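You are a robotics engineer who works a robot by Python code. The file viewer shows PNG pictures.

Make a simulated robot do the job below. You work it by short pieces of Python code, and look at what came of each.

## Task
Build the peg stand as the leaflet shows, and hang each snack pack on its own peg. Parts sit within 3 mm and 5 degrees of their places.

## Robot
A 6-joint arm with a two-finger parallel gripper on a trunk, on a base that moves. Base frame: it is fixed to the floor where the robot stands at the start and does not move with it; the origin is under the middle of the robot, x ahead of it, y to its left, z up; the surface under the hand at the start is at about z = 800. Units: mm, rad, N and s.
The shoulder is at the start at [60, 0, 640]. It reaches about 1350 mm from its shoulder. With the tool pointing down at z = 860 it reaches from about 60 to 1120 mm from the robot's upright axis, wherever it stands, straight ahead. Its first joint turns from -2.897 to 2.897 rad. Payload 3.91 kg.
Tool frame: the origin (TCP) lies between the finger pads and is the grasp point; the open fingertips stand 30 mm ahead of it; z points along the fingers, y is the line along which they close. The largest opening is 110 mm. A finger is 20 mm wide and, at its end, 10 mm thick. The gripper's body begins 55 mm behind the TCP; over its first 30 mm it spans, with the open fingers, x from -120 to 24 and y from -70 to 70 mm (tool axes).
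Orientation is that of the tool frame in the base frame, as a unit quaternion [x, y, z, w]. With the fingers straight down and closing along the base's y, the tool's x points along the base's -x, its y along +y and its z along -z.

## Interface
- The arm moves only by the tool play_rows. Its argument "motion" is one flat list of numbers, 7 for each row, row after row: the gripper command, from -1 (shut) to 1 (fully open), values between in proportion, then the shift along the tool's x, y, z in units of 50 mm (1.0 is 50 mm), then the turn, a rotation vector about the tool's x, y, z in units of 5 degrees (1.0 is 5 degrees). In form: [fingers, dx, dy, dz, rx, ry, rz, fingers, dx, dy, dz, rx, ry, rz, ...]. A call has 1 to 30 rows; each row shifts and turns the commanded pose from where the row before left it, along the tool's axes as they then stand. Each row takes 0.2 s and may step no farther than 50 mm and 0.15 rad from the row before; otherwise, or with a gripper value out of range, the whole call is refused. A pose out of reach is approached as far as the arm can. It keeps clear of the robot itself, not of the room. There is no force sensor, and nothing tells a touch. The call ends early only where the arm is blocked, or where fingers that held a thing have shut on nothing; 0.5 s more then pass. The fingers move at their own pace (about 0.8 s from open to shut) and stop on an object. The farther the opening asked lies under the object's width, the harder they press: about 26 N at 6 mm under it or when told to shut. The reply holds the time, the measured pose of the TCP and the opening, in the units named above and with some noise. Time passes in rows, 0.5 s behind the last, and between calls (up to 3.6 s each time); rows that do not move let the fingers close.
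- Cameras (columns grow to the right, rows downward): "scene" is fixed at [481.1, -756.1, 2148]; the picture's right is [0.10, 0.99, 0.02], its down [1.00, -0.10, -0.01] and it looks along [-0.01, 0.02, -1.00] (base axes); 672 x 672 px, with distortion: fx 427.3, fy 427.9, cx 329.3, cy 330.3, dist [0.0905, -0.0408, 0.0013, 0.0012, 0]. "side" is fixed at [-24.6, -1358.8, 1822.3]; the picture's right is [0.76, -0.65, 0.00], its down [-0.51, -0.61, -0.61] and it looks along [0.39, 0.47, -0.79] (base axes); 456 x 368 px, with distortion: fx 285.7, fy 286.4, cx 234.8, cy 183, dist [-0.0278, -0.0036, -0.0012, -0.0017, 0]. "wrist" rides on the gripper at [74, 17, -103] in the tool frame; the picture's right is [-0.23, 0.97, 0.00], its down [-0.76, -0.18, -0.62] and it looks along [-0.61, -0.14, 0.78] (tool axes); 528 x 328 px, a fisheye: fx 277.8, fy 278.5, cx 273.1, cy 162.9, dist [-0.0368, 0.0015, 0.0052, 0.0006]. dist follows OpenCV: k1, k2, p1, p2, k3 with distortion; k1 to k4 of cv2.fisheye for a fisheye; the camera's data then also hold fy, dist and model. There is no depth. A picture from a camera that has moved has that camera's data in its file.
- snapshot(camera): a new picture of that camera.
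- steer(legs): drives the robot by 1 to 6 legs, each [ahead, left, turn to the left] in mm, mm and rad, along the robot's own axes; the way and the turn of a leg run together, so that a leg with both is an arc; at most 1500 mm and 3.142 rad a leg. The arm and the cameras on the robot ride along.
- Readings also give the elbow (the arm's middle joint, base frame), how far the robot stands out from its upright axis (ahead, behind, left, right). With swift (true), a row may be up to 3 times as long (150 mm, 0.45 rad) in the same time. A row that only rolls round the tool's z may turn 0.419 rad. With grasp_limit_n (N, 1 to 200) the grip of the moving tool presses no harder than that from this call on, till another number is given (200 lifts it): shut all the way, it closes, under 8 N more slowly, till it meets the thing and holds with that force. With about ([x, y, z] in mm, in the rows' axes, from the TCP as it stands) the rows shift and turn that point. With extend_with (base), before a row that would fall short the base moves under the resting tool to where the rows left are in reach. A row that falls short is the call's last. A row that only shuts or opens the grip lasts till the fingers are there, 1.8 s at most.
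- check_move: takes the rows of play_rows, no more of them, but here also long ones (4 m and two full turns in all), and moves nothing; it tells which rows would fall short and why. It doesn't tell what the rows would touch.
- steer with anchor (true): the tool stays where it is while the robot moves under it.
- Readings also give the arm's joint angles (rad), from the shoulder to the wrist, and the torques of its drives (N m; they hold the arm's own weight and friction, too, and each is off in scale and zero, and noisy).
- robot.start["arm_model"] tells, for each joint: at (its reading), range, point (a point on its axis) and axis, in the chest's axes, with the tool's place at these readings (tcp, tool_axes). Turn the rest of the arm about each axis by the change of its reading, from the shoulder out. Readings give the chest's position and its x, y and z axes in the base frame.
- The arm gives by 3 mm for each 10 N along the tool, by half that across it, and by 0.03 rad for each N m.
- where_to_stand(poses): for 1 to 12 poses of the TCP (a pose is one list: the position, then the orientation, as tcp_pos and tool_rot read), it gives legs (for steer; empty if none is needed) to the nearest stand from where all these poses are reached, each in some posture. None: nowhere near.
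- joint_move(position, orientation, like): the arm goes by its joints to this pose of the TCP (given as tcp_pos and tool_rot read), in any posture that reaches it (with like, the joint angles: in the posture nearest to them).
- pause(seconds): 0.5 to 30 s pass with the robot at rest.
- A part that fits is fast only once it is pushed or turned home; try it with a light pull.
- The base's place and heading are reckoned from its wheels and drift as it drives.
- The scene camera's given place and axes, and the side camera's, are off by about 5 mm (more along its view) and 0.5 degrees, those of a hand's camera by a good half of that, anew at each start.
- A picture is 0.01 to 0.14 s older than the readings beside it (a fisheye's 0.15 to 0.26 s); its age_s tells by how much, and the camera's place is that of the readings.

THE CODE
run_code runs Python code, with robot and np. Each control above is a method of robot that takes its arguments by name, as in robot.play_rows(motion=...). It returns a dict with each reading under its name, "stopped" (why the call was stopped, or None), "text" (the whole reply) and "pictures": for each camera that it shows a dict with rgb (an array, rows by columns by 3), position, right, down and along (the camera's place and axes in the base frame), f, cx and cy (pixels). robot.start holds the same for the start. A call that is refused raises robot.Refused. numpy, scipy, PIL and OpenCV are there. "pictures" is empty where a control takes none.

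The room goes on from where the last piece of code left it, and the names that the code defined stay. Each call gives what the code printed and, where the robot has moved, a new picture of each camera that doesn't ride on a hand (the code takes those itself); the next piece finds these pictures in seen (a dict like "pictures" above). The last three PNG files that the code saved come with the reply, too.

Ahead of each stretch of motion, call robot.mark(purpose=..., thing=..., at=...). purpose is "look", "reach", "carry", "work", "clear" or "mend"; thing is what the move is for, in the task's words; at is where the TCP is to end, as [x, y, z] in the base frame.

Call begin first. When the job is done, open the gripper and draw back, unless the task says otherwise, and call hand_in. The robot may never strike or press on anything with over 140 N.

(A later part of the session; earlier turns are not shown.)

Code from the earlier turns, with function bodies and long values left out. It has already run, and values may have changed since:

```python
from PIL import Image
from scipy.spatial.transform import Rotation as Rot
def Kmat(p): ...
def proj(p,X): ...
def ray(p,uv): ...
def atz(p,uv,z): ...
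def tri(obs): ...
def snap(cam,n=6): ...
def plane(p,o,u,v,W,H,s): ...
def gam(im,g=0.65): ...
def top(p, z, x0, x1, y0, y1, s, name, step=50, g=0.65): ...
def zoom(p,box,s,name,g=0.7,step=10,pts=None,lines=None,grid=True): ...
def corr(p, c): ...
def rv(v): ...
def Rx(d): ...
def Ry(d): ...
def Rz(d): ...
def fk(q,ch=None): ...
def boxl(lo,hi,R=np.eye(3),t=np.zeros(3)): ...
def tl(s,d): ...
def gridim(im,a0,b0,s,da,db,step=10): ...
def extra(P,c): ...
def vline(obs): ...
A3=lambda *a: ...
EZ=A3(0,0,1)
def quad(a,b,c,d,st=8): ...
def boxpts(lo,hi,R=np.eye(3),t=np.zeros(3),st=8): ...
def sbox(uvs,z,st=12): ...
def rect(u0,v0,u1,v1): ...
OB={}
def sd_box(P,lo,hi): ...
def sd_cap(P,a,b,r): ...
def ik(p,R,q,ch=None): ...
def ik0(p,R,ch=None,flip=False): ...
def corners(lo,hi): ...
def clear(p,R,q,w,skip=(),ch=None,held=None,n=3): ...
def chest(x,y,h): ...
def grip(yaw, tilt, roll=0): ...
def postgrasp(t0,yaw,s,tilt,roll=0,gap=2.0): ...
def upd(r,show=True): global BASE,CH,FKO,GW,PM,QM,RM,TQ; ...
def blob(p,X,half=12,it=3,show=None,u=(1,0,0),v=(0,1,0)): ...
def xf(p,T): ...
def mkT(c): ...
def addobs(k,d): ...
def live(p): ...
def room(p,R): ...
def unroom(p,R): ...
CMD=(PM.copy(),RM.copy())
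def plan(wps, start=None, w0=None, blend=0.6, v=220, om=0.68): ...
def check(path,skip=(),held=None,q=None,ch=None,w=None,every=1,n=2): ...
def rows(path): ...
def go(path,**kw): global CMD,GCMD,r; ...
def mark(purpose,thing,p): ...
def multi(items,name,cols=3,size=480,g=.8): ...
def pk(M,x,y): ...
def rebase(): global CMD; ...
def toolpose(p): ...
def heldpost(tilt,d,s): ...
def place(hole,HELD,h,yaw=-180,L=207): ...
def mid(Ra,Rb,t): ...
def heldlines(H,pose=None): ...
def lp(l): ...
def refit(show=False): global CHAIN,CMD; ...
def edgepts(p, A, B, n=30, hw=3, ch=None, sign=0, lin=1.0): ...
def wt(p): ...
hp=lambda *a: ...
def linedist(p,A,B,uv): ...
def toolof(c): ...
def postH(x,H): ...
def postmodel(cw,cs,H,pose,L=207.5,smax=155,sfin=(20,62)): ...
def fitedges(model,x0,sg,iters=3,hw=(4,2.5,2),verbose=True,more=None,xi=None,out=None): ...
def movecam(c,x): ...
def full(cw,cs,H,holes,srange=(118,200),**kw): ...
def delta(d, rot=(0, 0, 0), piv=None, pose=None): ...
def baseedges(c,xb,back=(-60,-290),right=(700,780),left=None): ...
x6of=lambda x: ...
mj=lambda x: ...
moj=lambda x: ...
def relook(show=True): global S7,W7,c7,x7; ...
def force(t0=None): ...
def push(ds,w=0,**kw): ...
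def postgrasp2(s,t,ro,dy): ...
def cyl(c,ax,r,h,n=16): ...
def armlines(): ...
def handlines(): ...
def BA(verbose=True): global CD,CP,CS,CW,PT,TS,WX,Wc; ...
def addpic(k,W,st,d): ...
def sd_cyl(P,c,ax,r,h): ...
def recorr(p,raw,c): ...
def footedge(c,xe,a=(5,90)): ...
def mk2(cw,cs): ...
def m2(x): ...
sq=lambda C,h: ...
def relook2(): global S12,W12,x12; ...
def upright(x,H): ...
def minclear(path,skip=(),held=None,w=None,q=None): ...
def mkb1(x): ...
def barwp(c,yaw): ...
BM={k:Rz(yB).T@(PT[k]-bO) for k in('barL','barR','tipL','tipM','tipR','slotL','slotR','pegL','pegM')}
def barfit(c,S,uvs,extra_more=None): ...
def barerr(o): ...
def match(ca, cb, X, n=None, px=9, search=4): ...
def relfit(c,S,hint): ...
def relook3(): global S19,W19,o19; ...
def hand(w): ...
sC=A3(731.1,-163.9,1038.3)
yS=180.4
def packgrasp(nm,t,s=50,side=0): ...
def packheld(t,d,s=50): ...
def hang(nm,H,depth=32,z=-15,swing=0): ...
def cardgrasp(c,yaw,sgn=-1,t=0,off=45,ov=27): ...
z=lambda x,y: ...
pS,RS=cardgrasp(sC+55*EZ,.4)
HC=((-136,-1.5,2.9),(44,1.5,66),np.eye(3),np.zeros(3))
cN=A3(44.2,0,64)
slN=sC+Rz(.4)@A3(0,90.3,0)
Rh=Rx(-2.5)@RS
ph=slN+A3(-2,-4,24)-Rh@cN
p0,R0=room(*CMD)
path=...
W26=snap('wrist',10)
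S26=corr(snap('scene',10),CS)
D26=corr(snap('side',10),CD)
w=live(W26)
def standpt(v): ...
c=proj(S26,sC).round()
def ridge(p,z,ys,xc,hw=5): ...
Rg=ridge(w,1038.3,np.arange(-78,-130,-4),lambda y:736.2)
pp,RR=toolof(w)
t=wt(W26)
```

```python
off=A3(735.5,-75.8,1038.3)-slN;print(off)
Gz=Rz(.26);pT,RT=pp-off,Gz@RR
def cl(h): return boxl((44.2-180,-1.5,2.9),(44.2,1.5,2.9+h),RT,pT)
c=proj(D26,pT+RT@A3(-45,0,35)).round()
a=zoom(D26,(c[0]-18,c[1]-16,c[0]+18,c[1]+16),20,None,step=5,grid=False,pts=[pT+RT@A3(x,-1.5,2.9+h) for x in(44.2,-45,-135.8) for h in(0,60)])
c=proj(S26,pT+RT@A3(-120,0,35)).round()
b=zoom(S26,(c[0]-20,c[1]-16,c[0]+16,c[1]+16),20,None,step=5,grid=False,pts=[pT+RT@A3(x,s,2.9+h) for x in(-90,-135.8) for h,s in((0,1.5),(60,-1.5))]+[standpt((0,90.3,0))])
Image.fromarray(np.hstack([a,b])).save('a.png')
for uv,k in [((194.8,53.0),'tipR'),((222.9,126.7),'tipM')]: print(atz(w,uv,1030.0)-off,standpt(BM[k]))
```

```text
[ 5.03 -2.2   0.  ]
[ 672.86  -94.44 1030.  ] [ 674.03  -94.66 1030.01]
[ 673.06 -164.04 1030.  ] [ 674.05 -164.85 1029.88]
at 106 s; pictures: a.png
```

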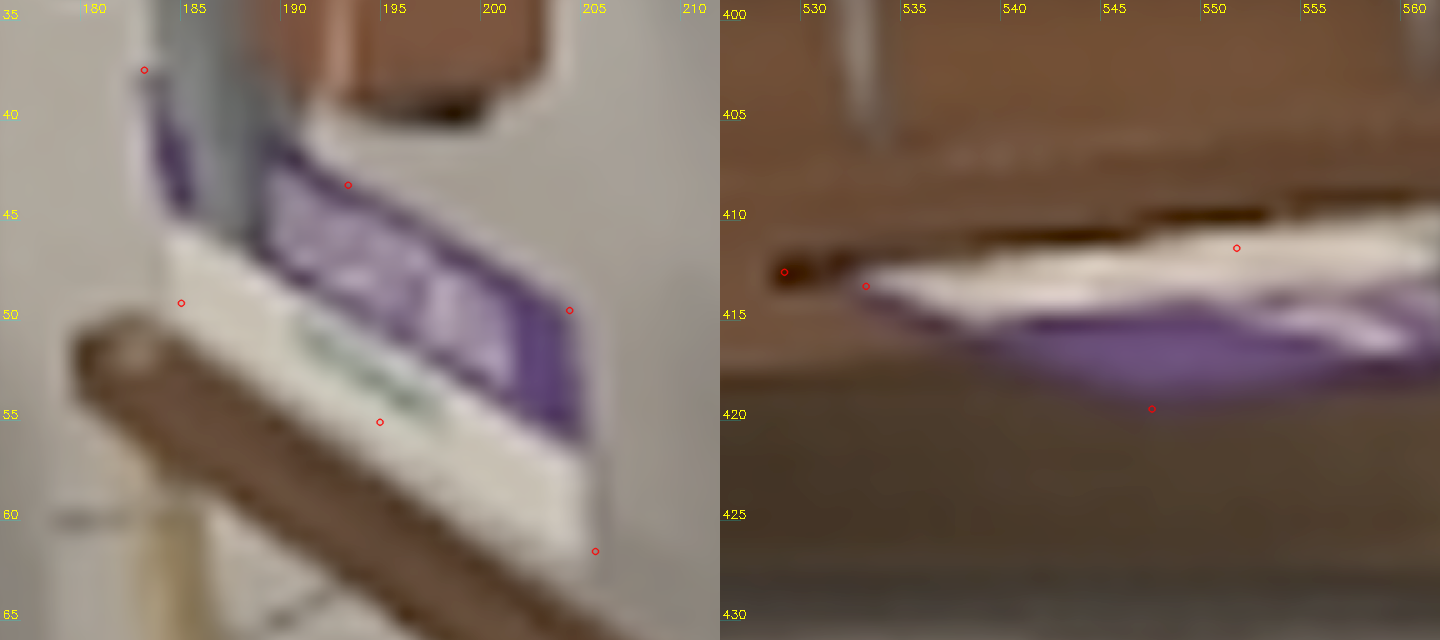

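```python
cN=A3(43.6,-.45,68.2)
sl=A3(735.55,-75.8,1038.3)
p1,R1=delta(sl+A3(0,-1.7,3.5)-(pp+RR@cN))
mark('carry','header card',p1-12*EZ)
go(plan([(p1,R1,0,50)],blend=.2));TQ0=TQ.copy()
def cardlook(name='a.png'):
    global w,pp,RR,t
    W=snap('wrist',10);w=live(W);pp,RR=toolof(w);t=wt(W)
    print('near',pp+RR@cN,'far',pp+RR@(cN-A3(180,0,0)),'rot',np.degrees(Rot.from_matrix(RR@RS.T).as_rotvec()))
    top(w,1038.3,715,755,-150,-65,16,name,step=5)
    return W
W27=cardlook()
zoom(t,(200,0,330,130),8,'b.png',step=10,grid=False)
S27=corr(snap('scene',10),CS);zoom(S27,(505,398,575,428),20,'c.png',step=5,grid=False);0
```

```text
t 107.3 room [ 736.1 -113.4 1111.7] err [ 3.3  0.2 -0.2] [ 0.23  0.04 -0.13] w 1.9 tq [  1.89 -51.47   0.54 -25.87   0.25   0.01   0.21] None ["joints allow a turn about the tool's z of: [0.698, -4.887]"]
near [ 734.2   -75.1  1041.62] far [ 735.26 -254.92 1049.64] rot [-2.55  0.08 -0.06]
at 107 s; pictures: scene, side, a.png, b.png, c.png
```

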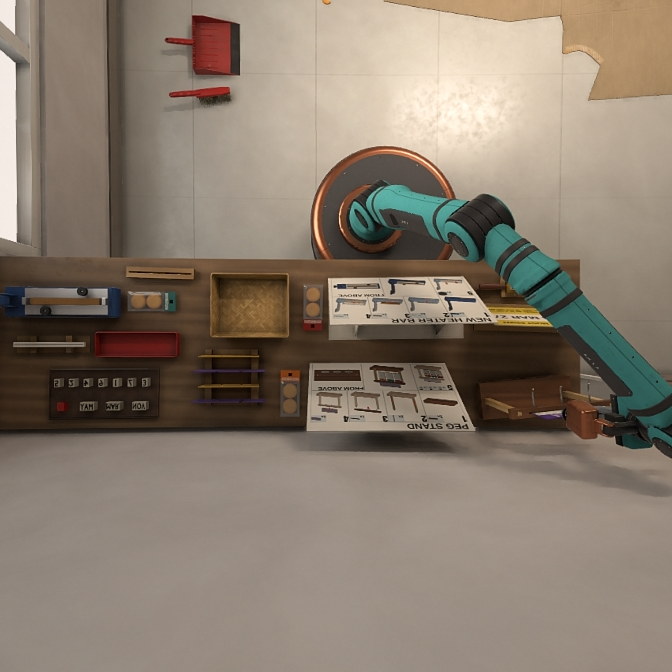

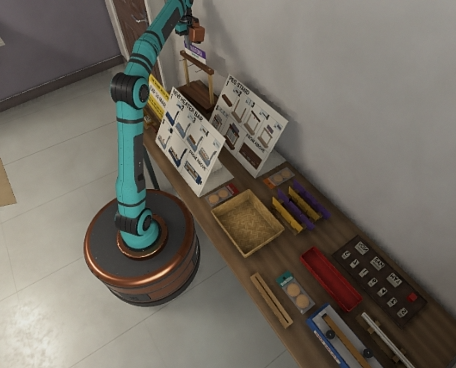

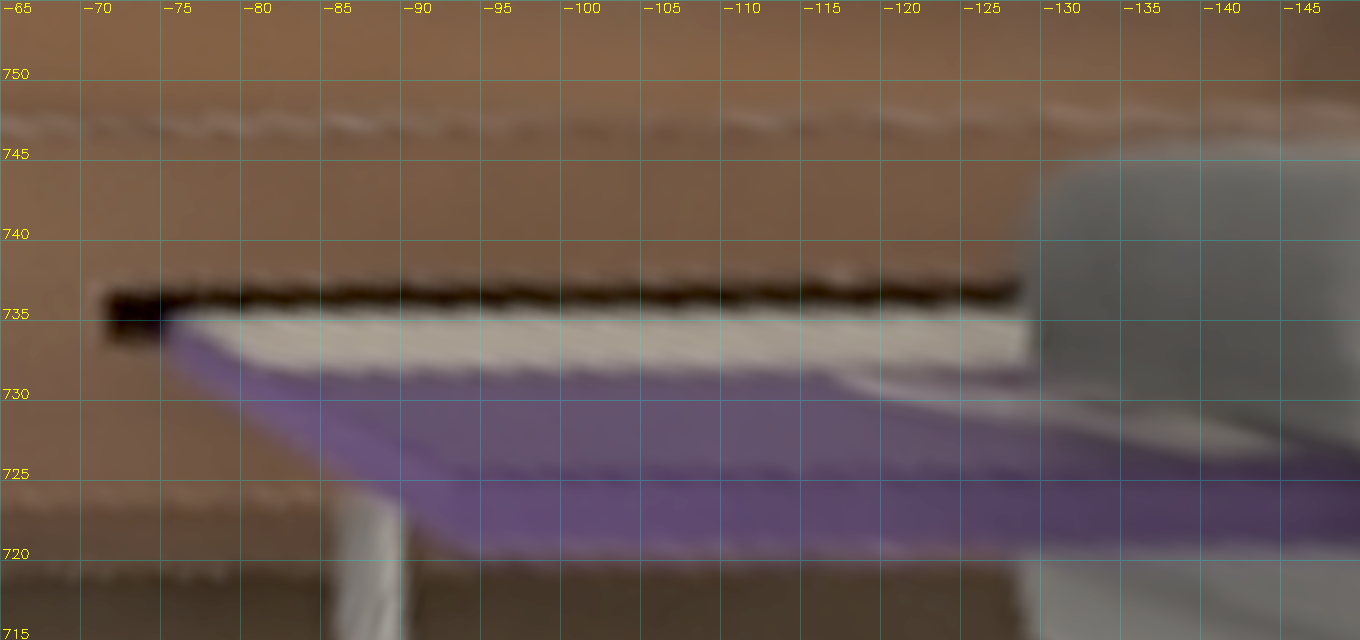

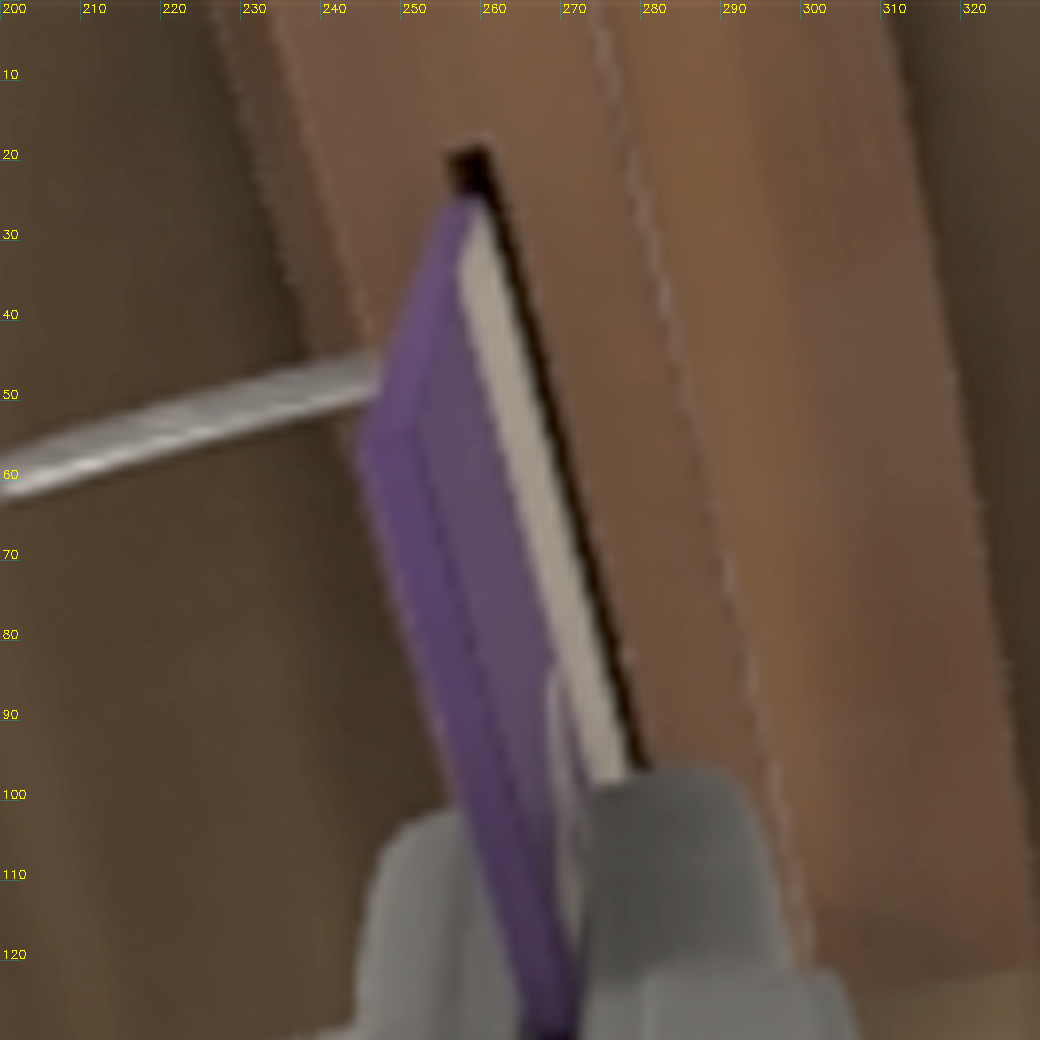

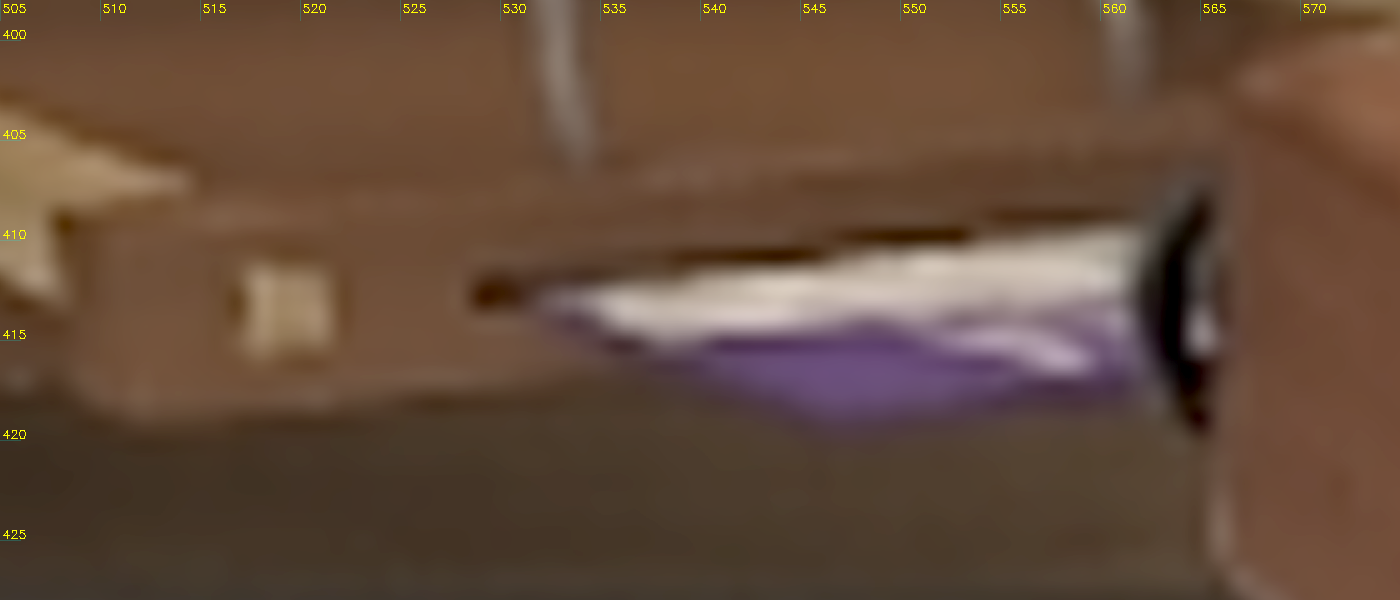

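```python
push([(1.1,2.4,-2.0)])
W28=cardlook()
```

```text
t 107.9 room [ 736.7 -111.6 1108.6] err [ 2.8 -0.4 -1.3] [ 0.23  0.04 -0.13] w 1.9 tq [  2.16 -51.12   0.71 -26.17   0.35   0.07   0.2 ] None ["joints allow a turn about the tool's z of: [0.698, -4.887]"]
force on hand [-0.2  0.  -0.1]
near [ 736.21  -73.34 1041.31] far [ 737.5  -253.16 1049.26] rot [-2.53  0.09  0.01]
at 108 s; pictures: scene, side, a.png
```

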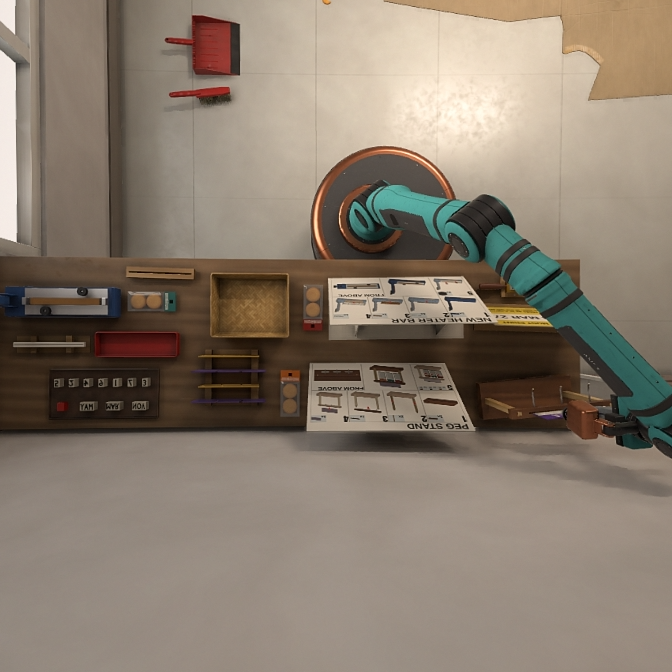

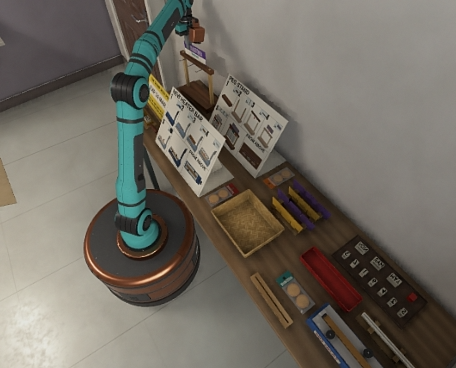

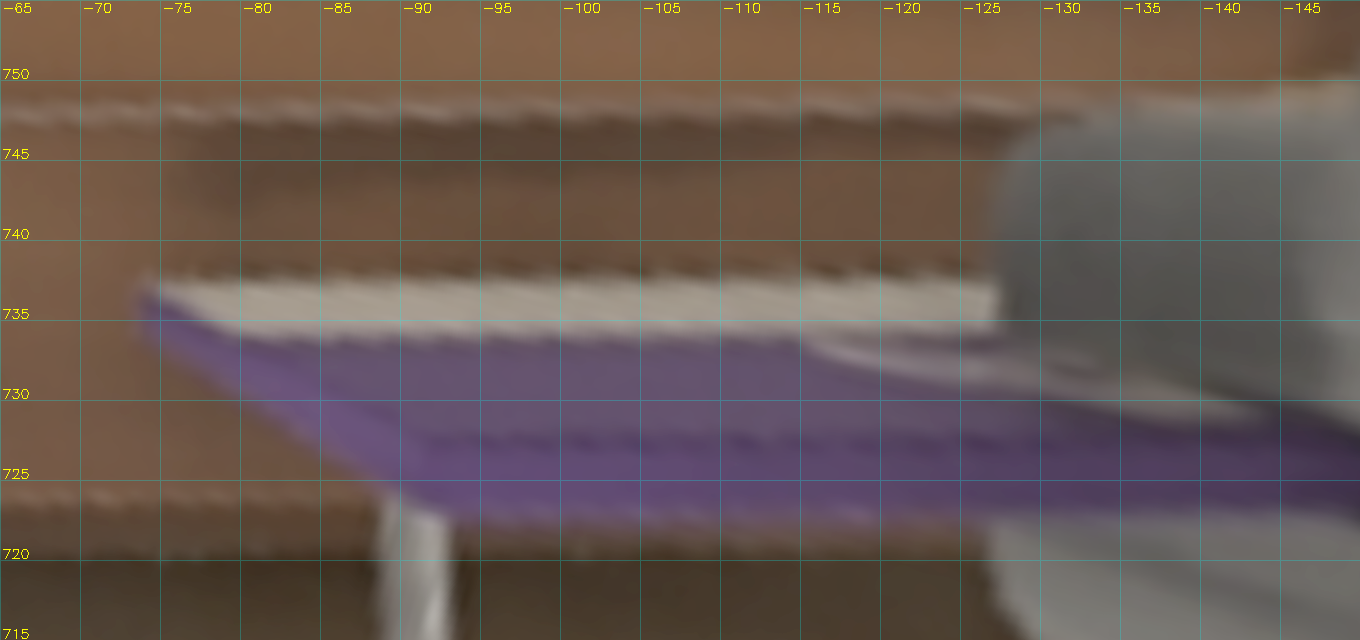

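```python
rr=robot.snapshot(camera='wrist');print(rr['text'][:600],rr['pictures']['wrist'].get('age_s'))
W29=cardlook()
Image.fromarray(np.hstack([zoom(wt(W),(180,0,300,130),4,None,step=10,grid=False) for W in(W27,W28,W29)])).save('b.png')
print(W28['position'],W29['position'])
```

```text
taken 0.198
near [ 736.21  -73.34 1041.31] far [ 737.5  -253.16 1049.26] rot [-2.53  0.09  0.01]
[ 762.2  -25.9 1210.2] [ 762.2  -25.9 1210.2]
at 108 s; pictures: a.png, b.png
```

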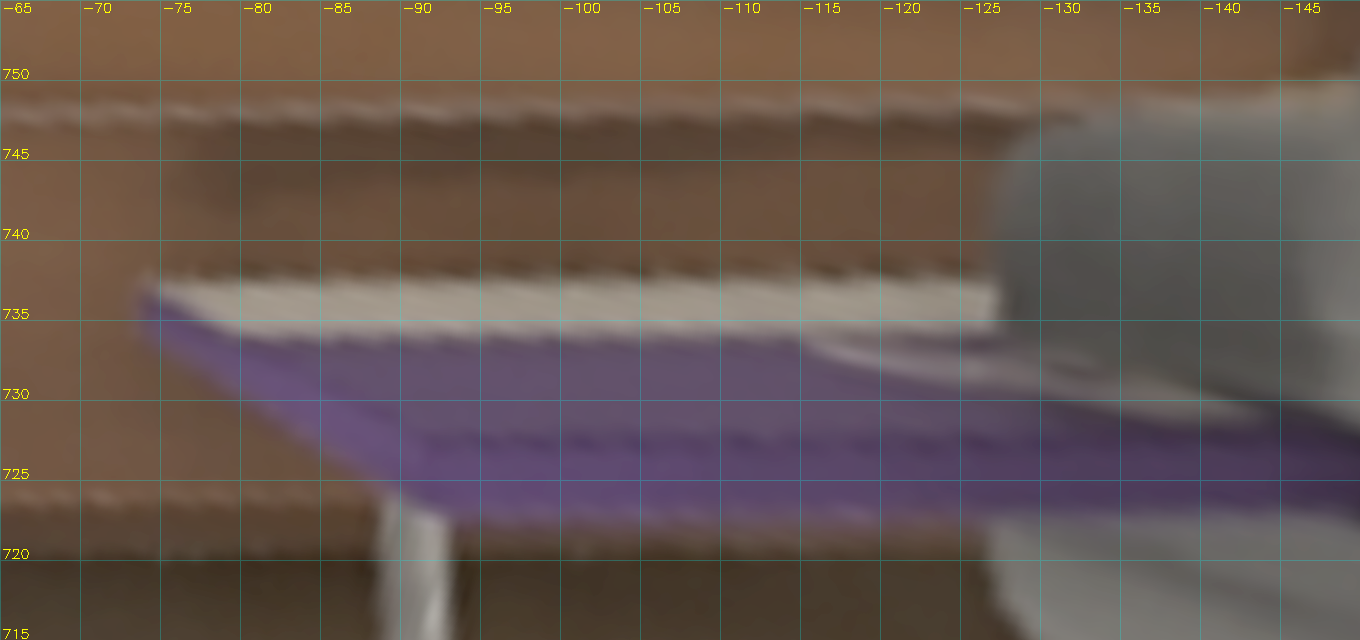

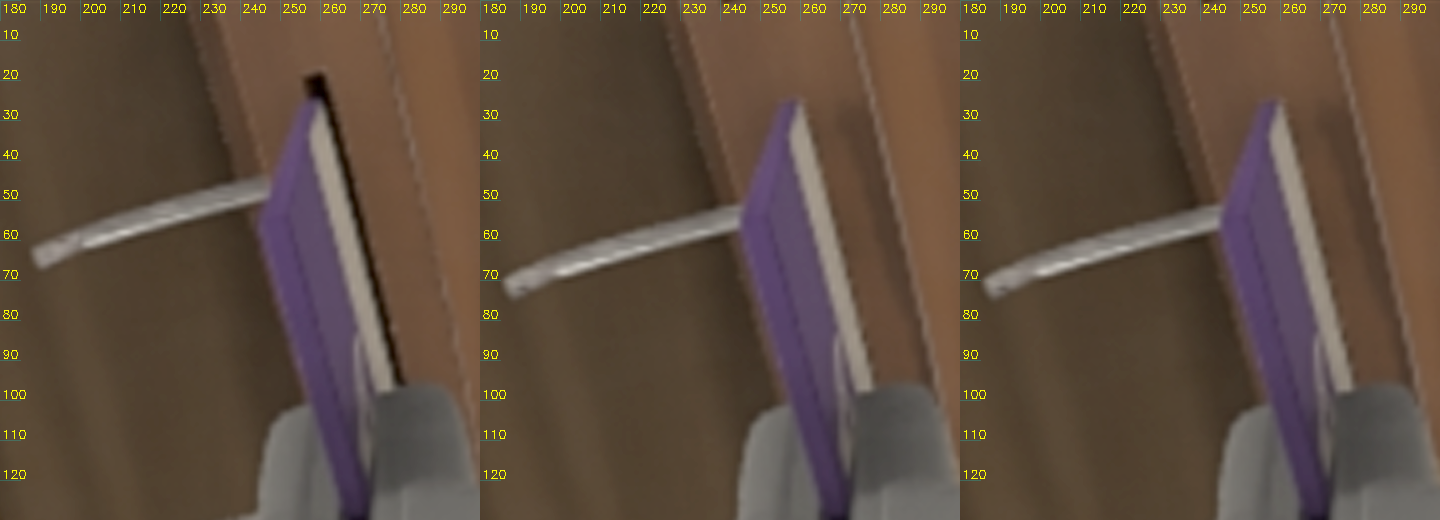

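```python
push([(-.5,-2.0,-1.0),(-.5,-2.0,-1.3)])
W30=cardlook()
```

```text
t 108.5 room [ 735.2 -112.8 1109.4] err [1.8 0.4 0.8] [ 0.23  0.04 -0.13] w 1.9 tq [  2.12 -50.59   0.68 -25.43   0.34  -0.02   0.11] None ["joints allow a turn about the tool's z of: [0.698, -4.887]"]
force on hand [-0.2  0.   1. ]
near [ 734.63  -75.1  1039.02] far [ 735.46 -254.94 1046.61] rot [-2.42  0.05 -0.14]
at 108 s; pictures: scene, side, a.png
```

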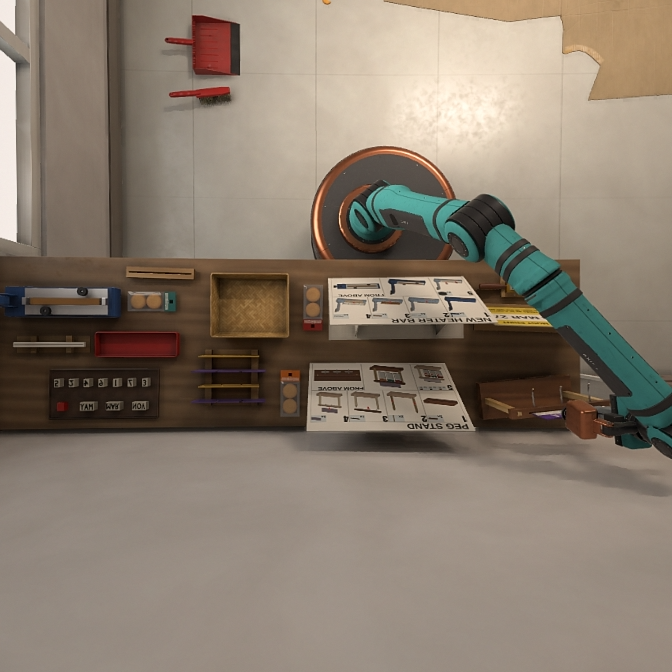

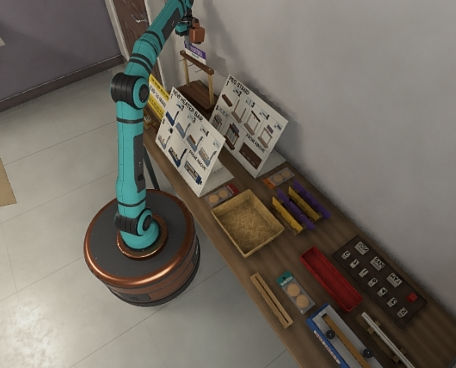

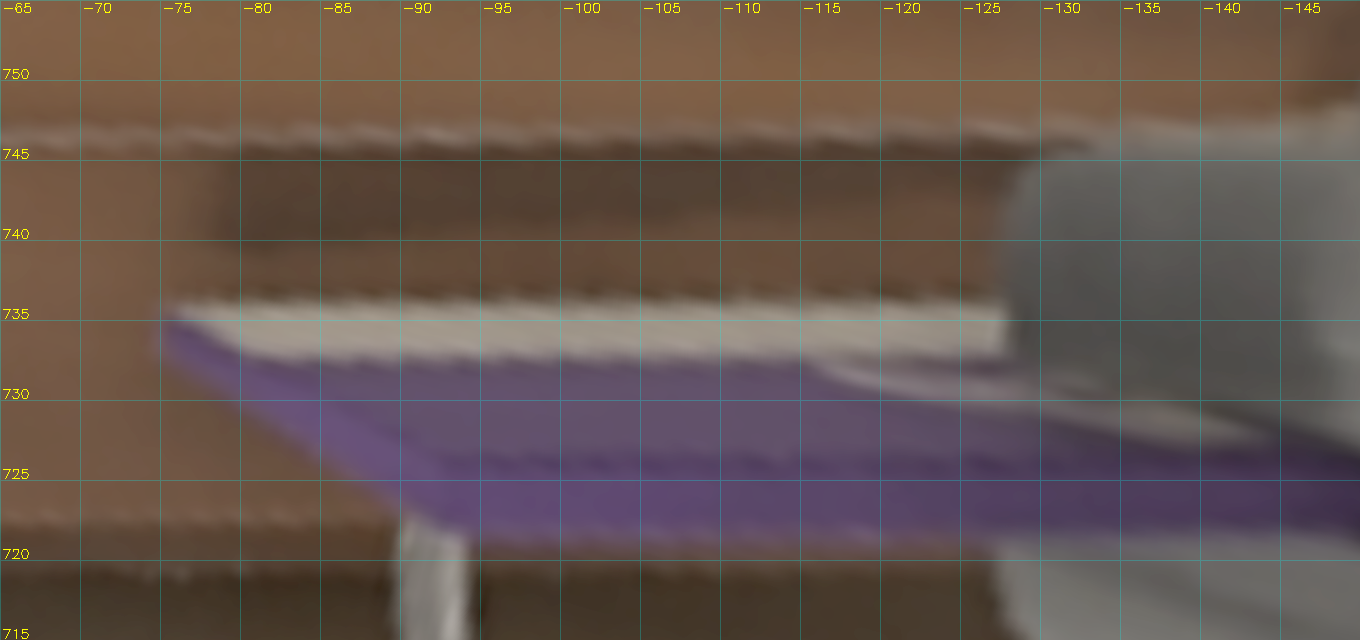

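```python
push([(-.3,-1.6,0),(-.3,-1.6,-.8),(-.3,-1.6,-2.2),(-.3,-1.6,-2.5)])
W31=cardlook()
```

```text
t 109.5 room [ 735.9 -114.3 1106.4] err [2.9 0.5 0.3] [ 0.23  0.04 -0.13] w 1.9 tq [  1.77 -50.66   0.55 -25.5    0.26  -0.04   0.19] None ["joints allow a turn about the tool's z of: [0.698, -4.887]"]
force on hand [-0.2 -0.2  0.8]
near [ 736.77  -76.16 1036.43] far [ 737.57 -256.   1043.99] rot [-2.41  0.12 -0.15]
at 110 s; pictures: scene, side, a.png
```

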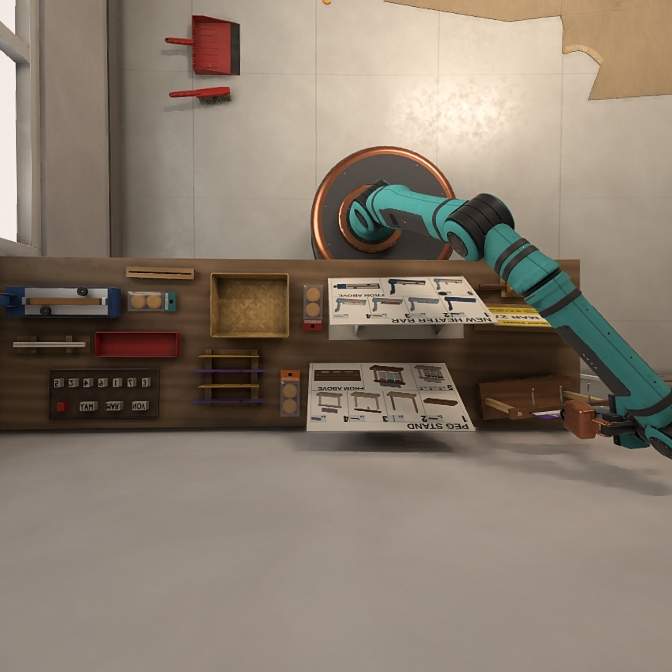

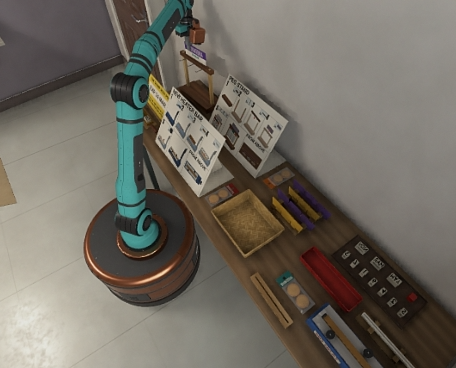

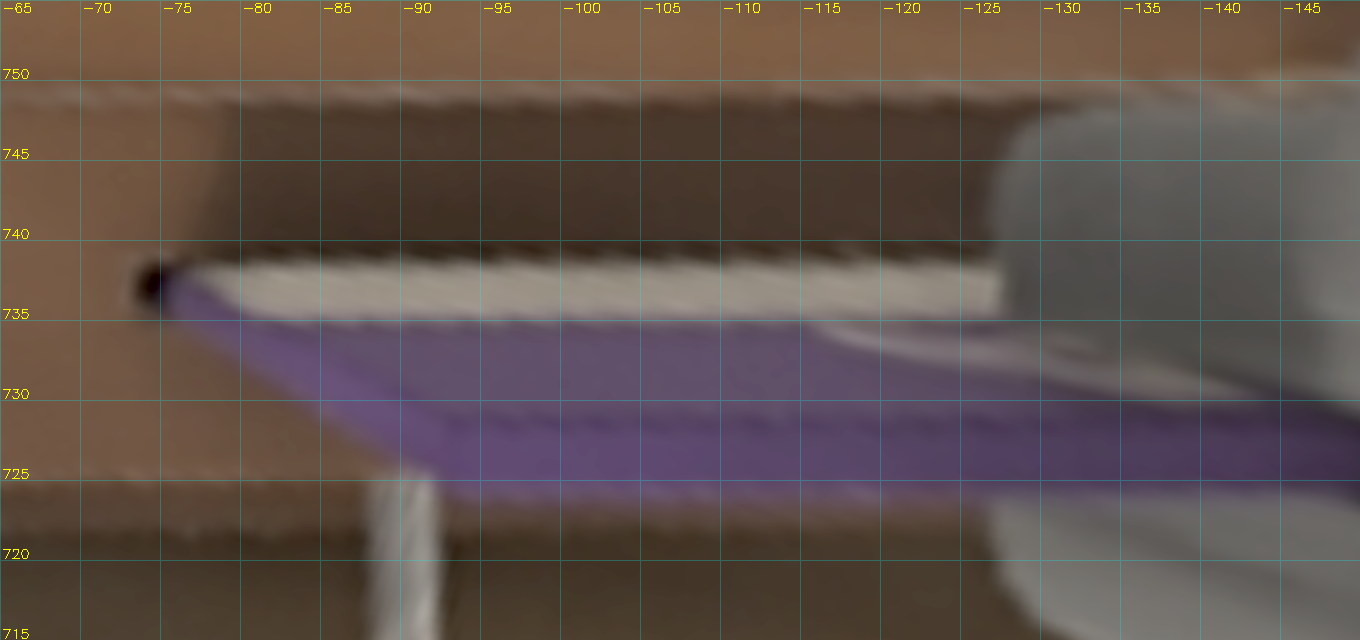

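```python
push([(.1,.6,-1.5),(.2,1.7,-2.6),(.2,2.2,-2.8),(.2,2.2,-2.8)])
W32=cardlook()
S32=corr(snap('scene',10),CS);zoom(S32,(505,398,575,428),20,'c.png',step=5,grid=False)
Image.fromarray(np.hstack([zoom(wt(W),(220,0,300,130),6,None,step=10,grid=False) for W in(W28,W31,W32)])).save('b.png')
```

```text
t 110.5 room [ 734.6 -113.1 1102.6] err [ 1.3 -0.4 -0.7] [ 0.23  0.04 -0.13] w 1.9 tq [  1.88 -50.48   0.61 -25.69   0.24  -0.03   0.19] None ["joints allow a turn about the tool's z of: [0.698, -5.061]"]
force on hand [-0.4 -0.2  0.7]
near [ 734.2   -73.68 1032.42] far [ 734.89 -253.52 1040.03] rot [-2.42  0.04 -0.18]
at 110 s; pictures: scene, side, a.png, c.png, b.png
```

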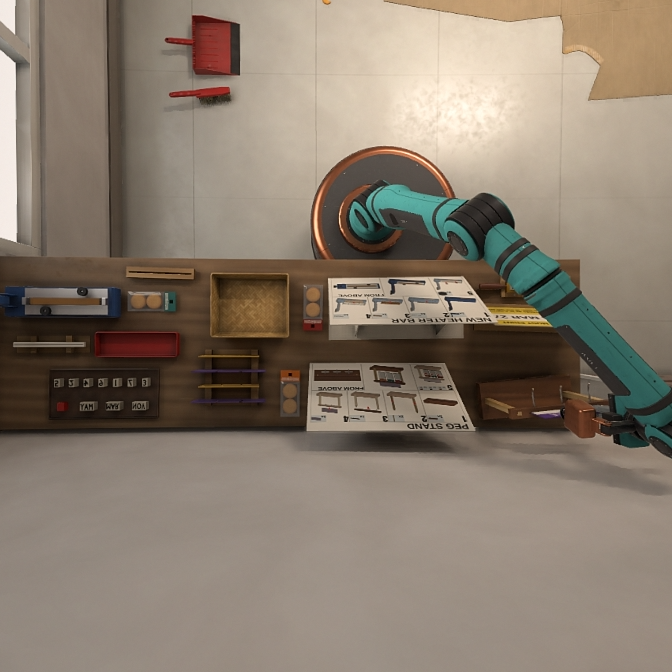

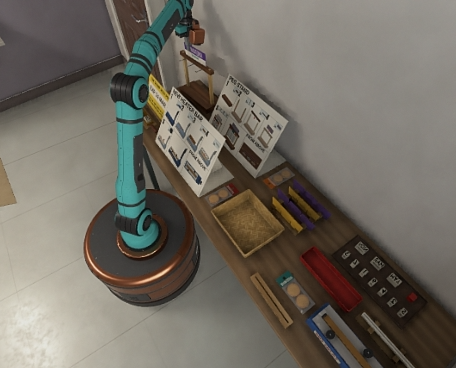

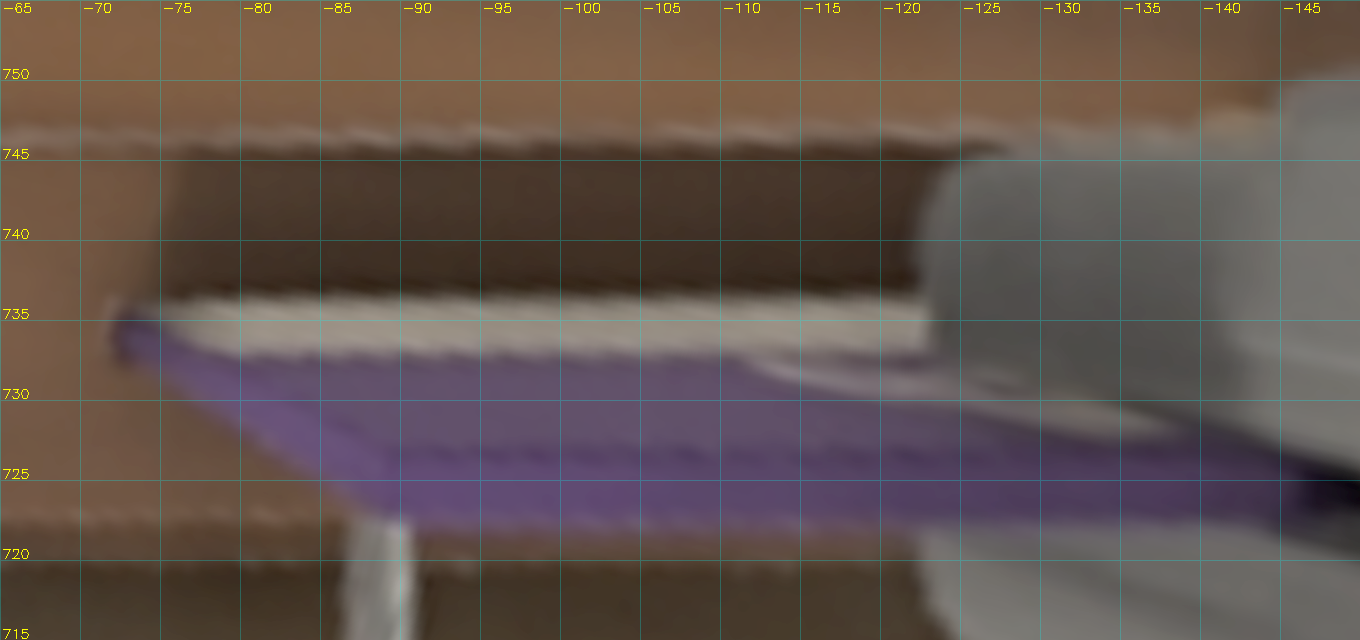

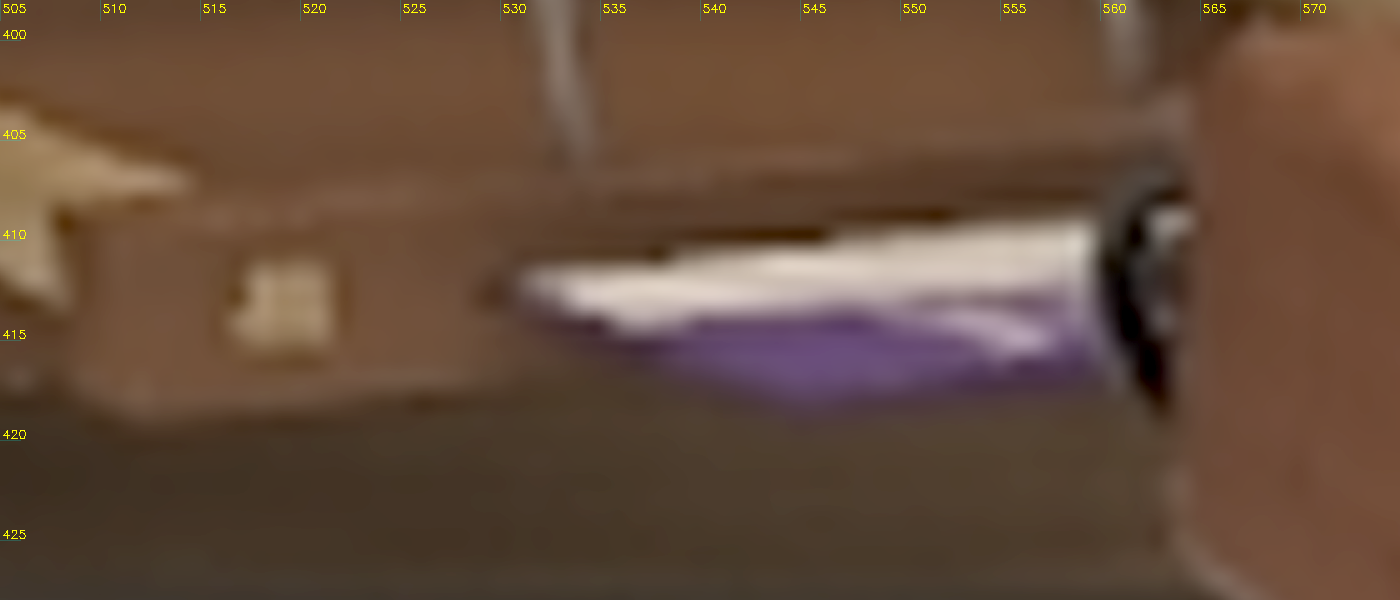

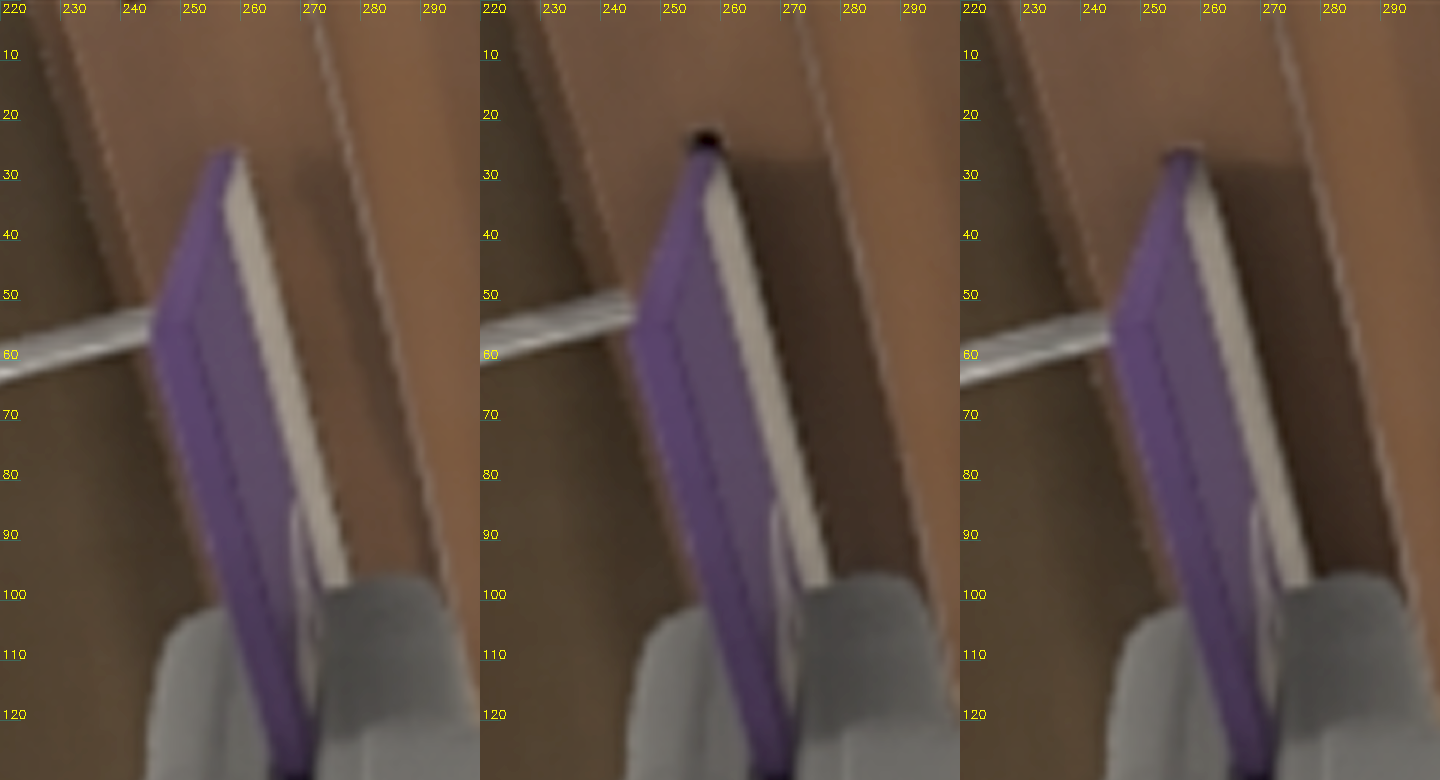

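```python
mark('work','header card',room(*CMD)[0]-7*EZ)
go([delta((0,.3*f,-.5*f),(2.45*f,0,0),cN+A3(-2.7,0,0))+(0,) for f in(.2,.5,.8,1,1)]);print(force())
W33=cardlook()
S33=corr(snap('scene',10),CS);zoom(S33,(505,398,575,428),20,'c.png',step=5,grid=False)
Image.fromarray(np.hstack([zoom(wt(W),(220,0,300,130),6,None,step=10,grid=False) for W in(W31,W32,W33)])).save('b.png')
```

```text
t 111.5 room [ 734.7 -114.6 1100.7] err [ 1.5  0.7 -0.5] [-0.28  0.01 -0.13] w 1.9 tq [  2.21 -49.91   0.6  -26.     0.35   0.02   0.09] None ["joints allow a turn about the tool's z of: [0.873, -5.061]"]
[-0.78 -0.24  0.75]
near [ 735.58  -73.18 1032.1 ] far [ 736.04 -253.17 1033.39] rot [-0.41  0.13 -0.25]
at 112 s; pictures: scene, side, a.png, c.png, b.png
```

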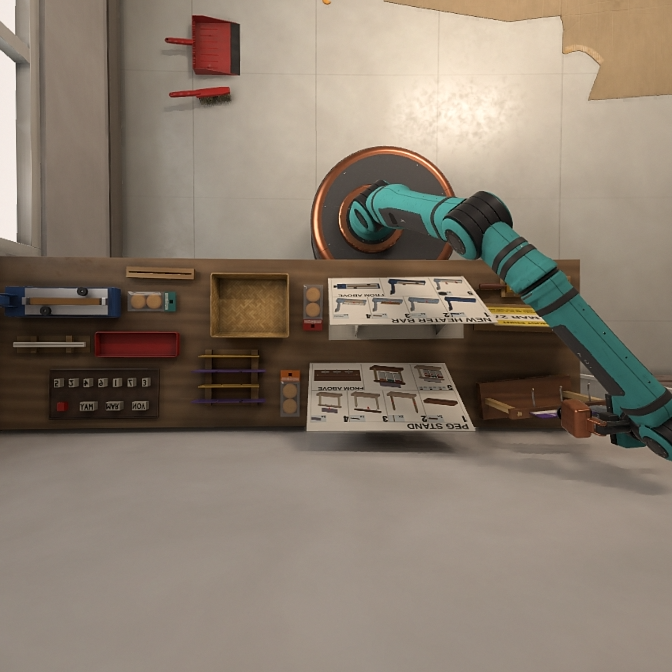

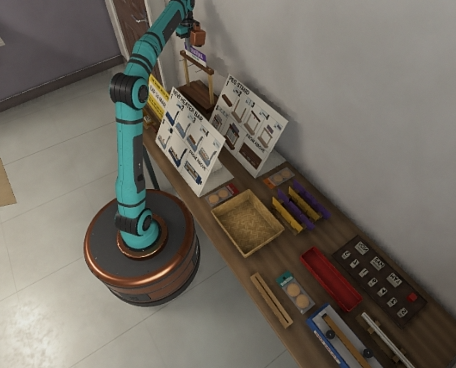

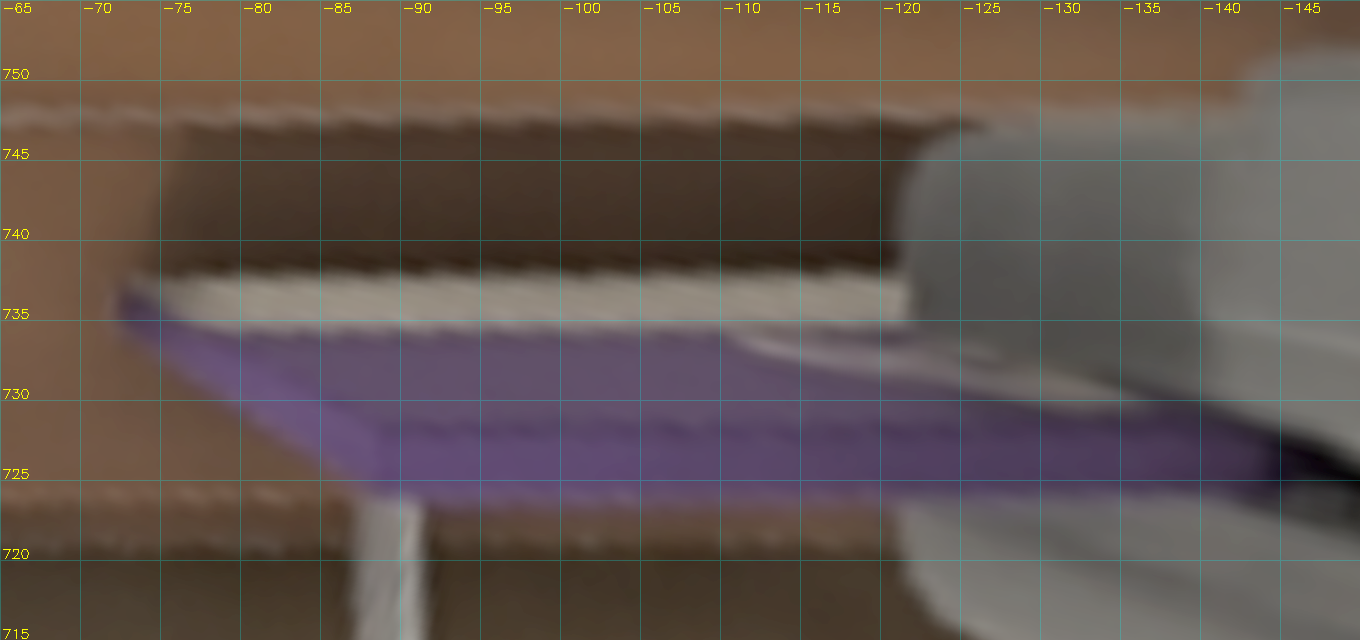

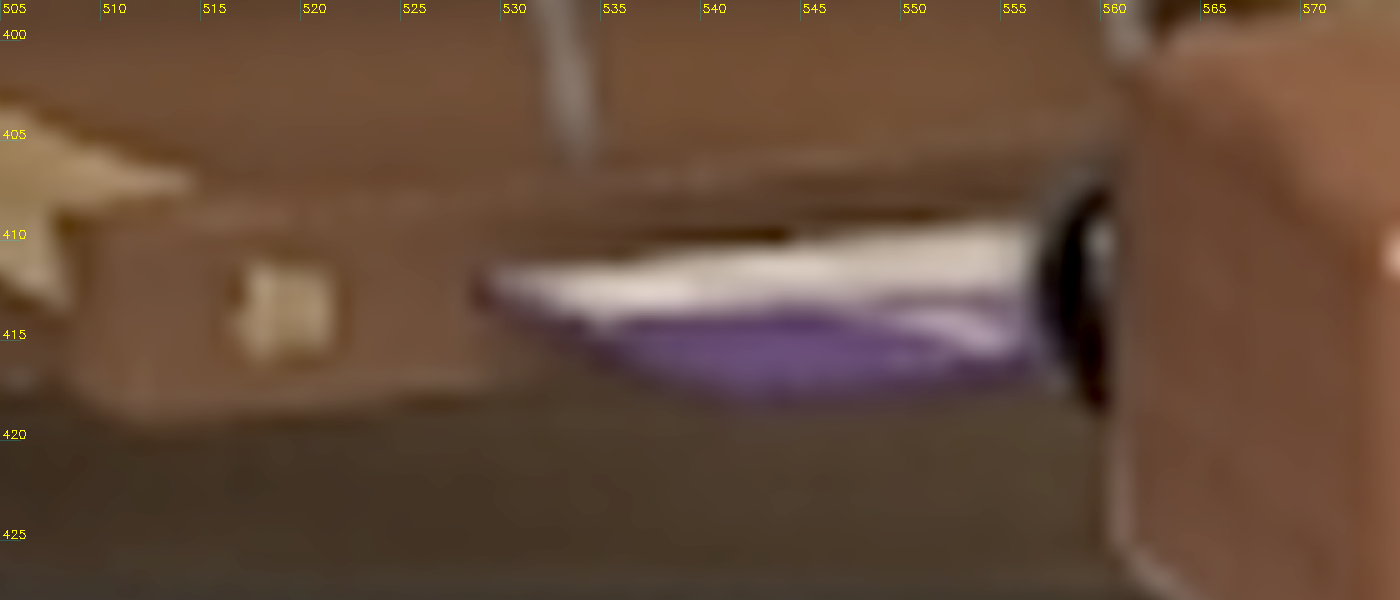

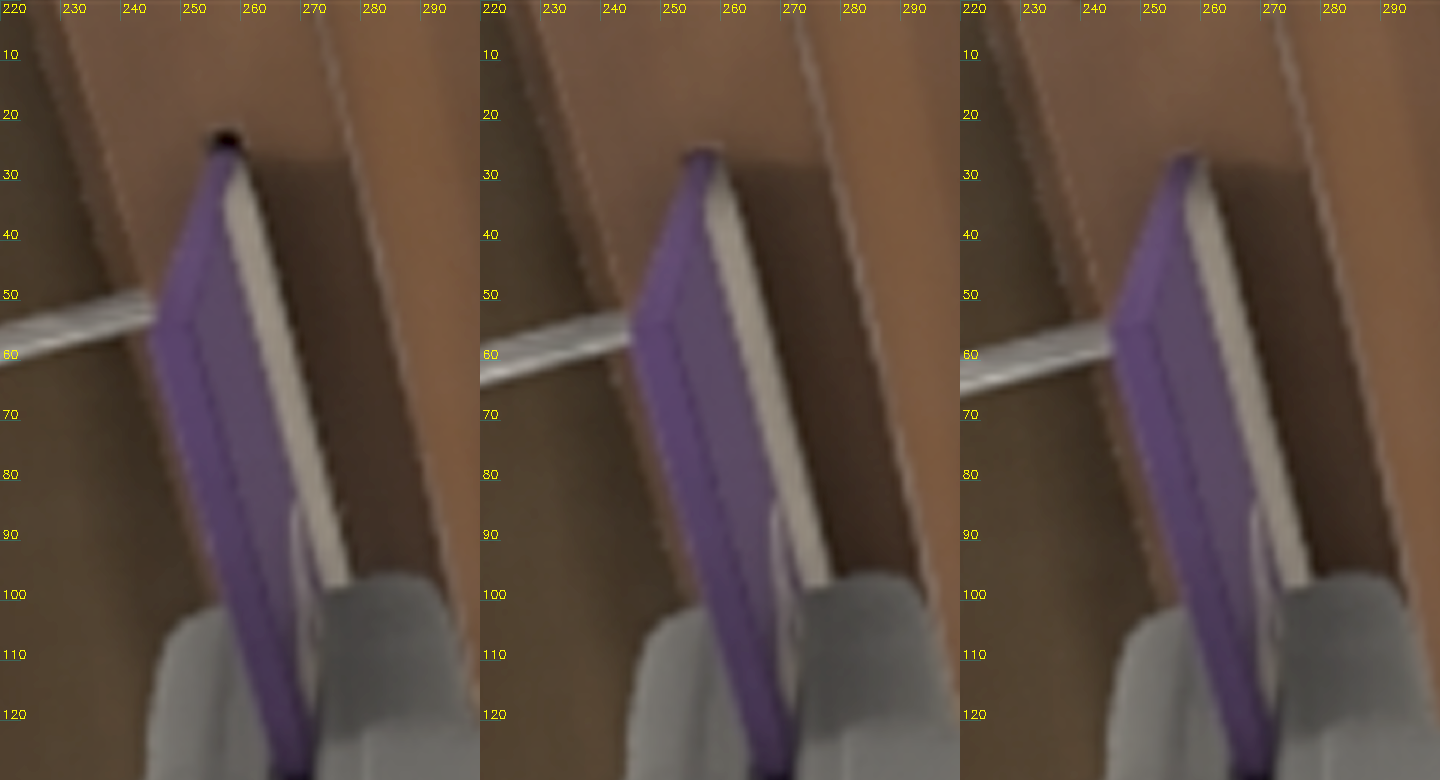

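```python
go([delta((0,0,-7*f),(.3*f,0,0),cN+A3(-47,0,0))+(0,) for f in(.3,.6,.85,1,1)]);print(force())
W34=cardlook()
S34=corr(snap('scene',10),CS);zoom(S34,(505,398,575,428),20,'c.png',step=5,grid=False)
Image.fromarray(np.hstack([zoom(wt(W),(220,0,300,130),6,None,step=10,grid=False) for W in(W32,W33,W34)])).save('b.png')
```

```text
t 112.6 room [ 734.7 -116.  1093.2] err [ 1.4 -0.3 -1. ] [-0.09  0.16 -0.13] w 1.9 tq [  2.07 -49.61   0.72 -25.85   0.38  -0.06   0.18] None ["joints allow a turn about the tool's z of: [0.873, -5.061]"]
[-0.95 -0.54  1.04]
near [ 734.43  -73.   1026.07] far [ 735.24 -252.99 1025.61] rot [ 0.15  0.05 -0.14]
at 113 s; pictures: scene, side, a.png, c.png, b.png
```

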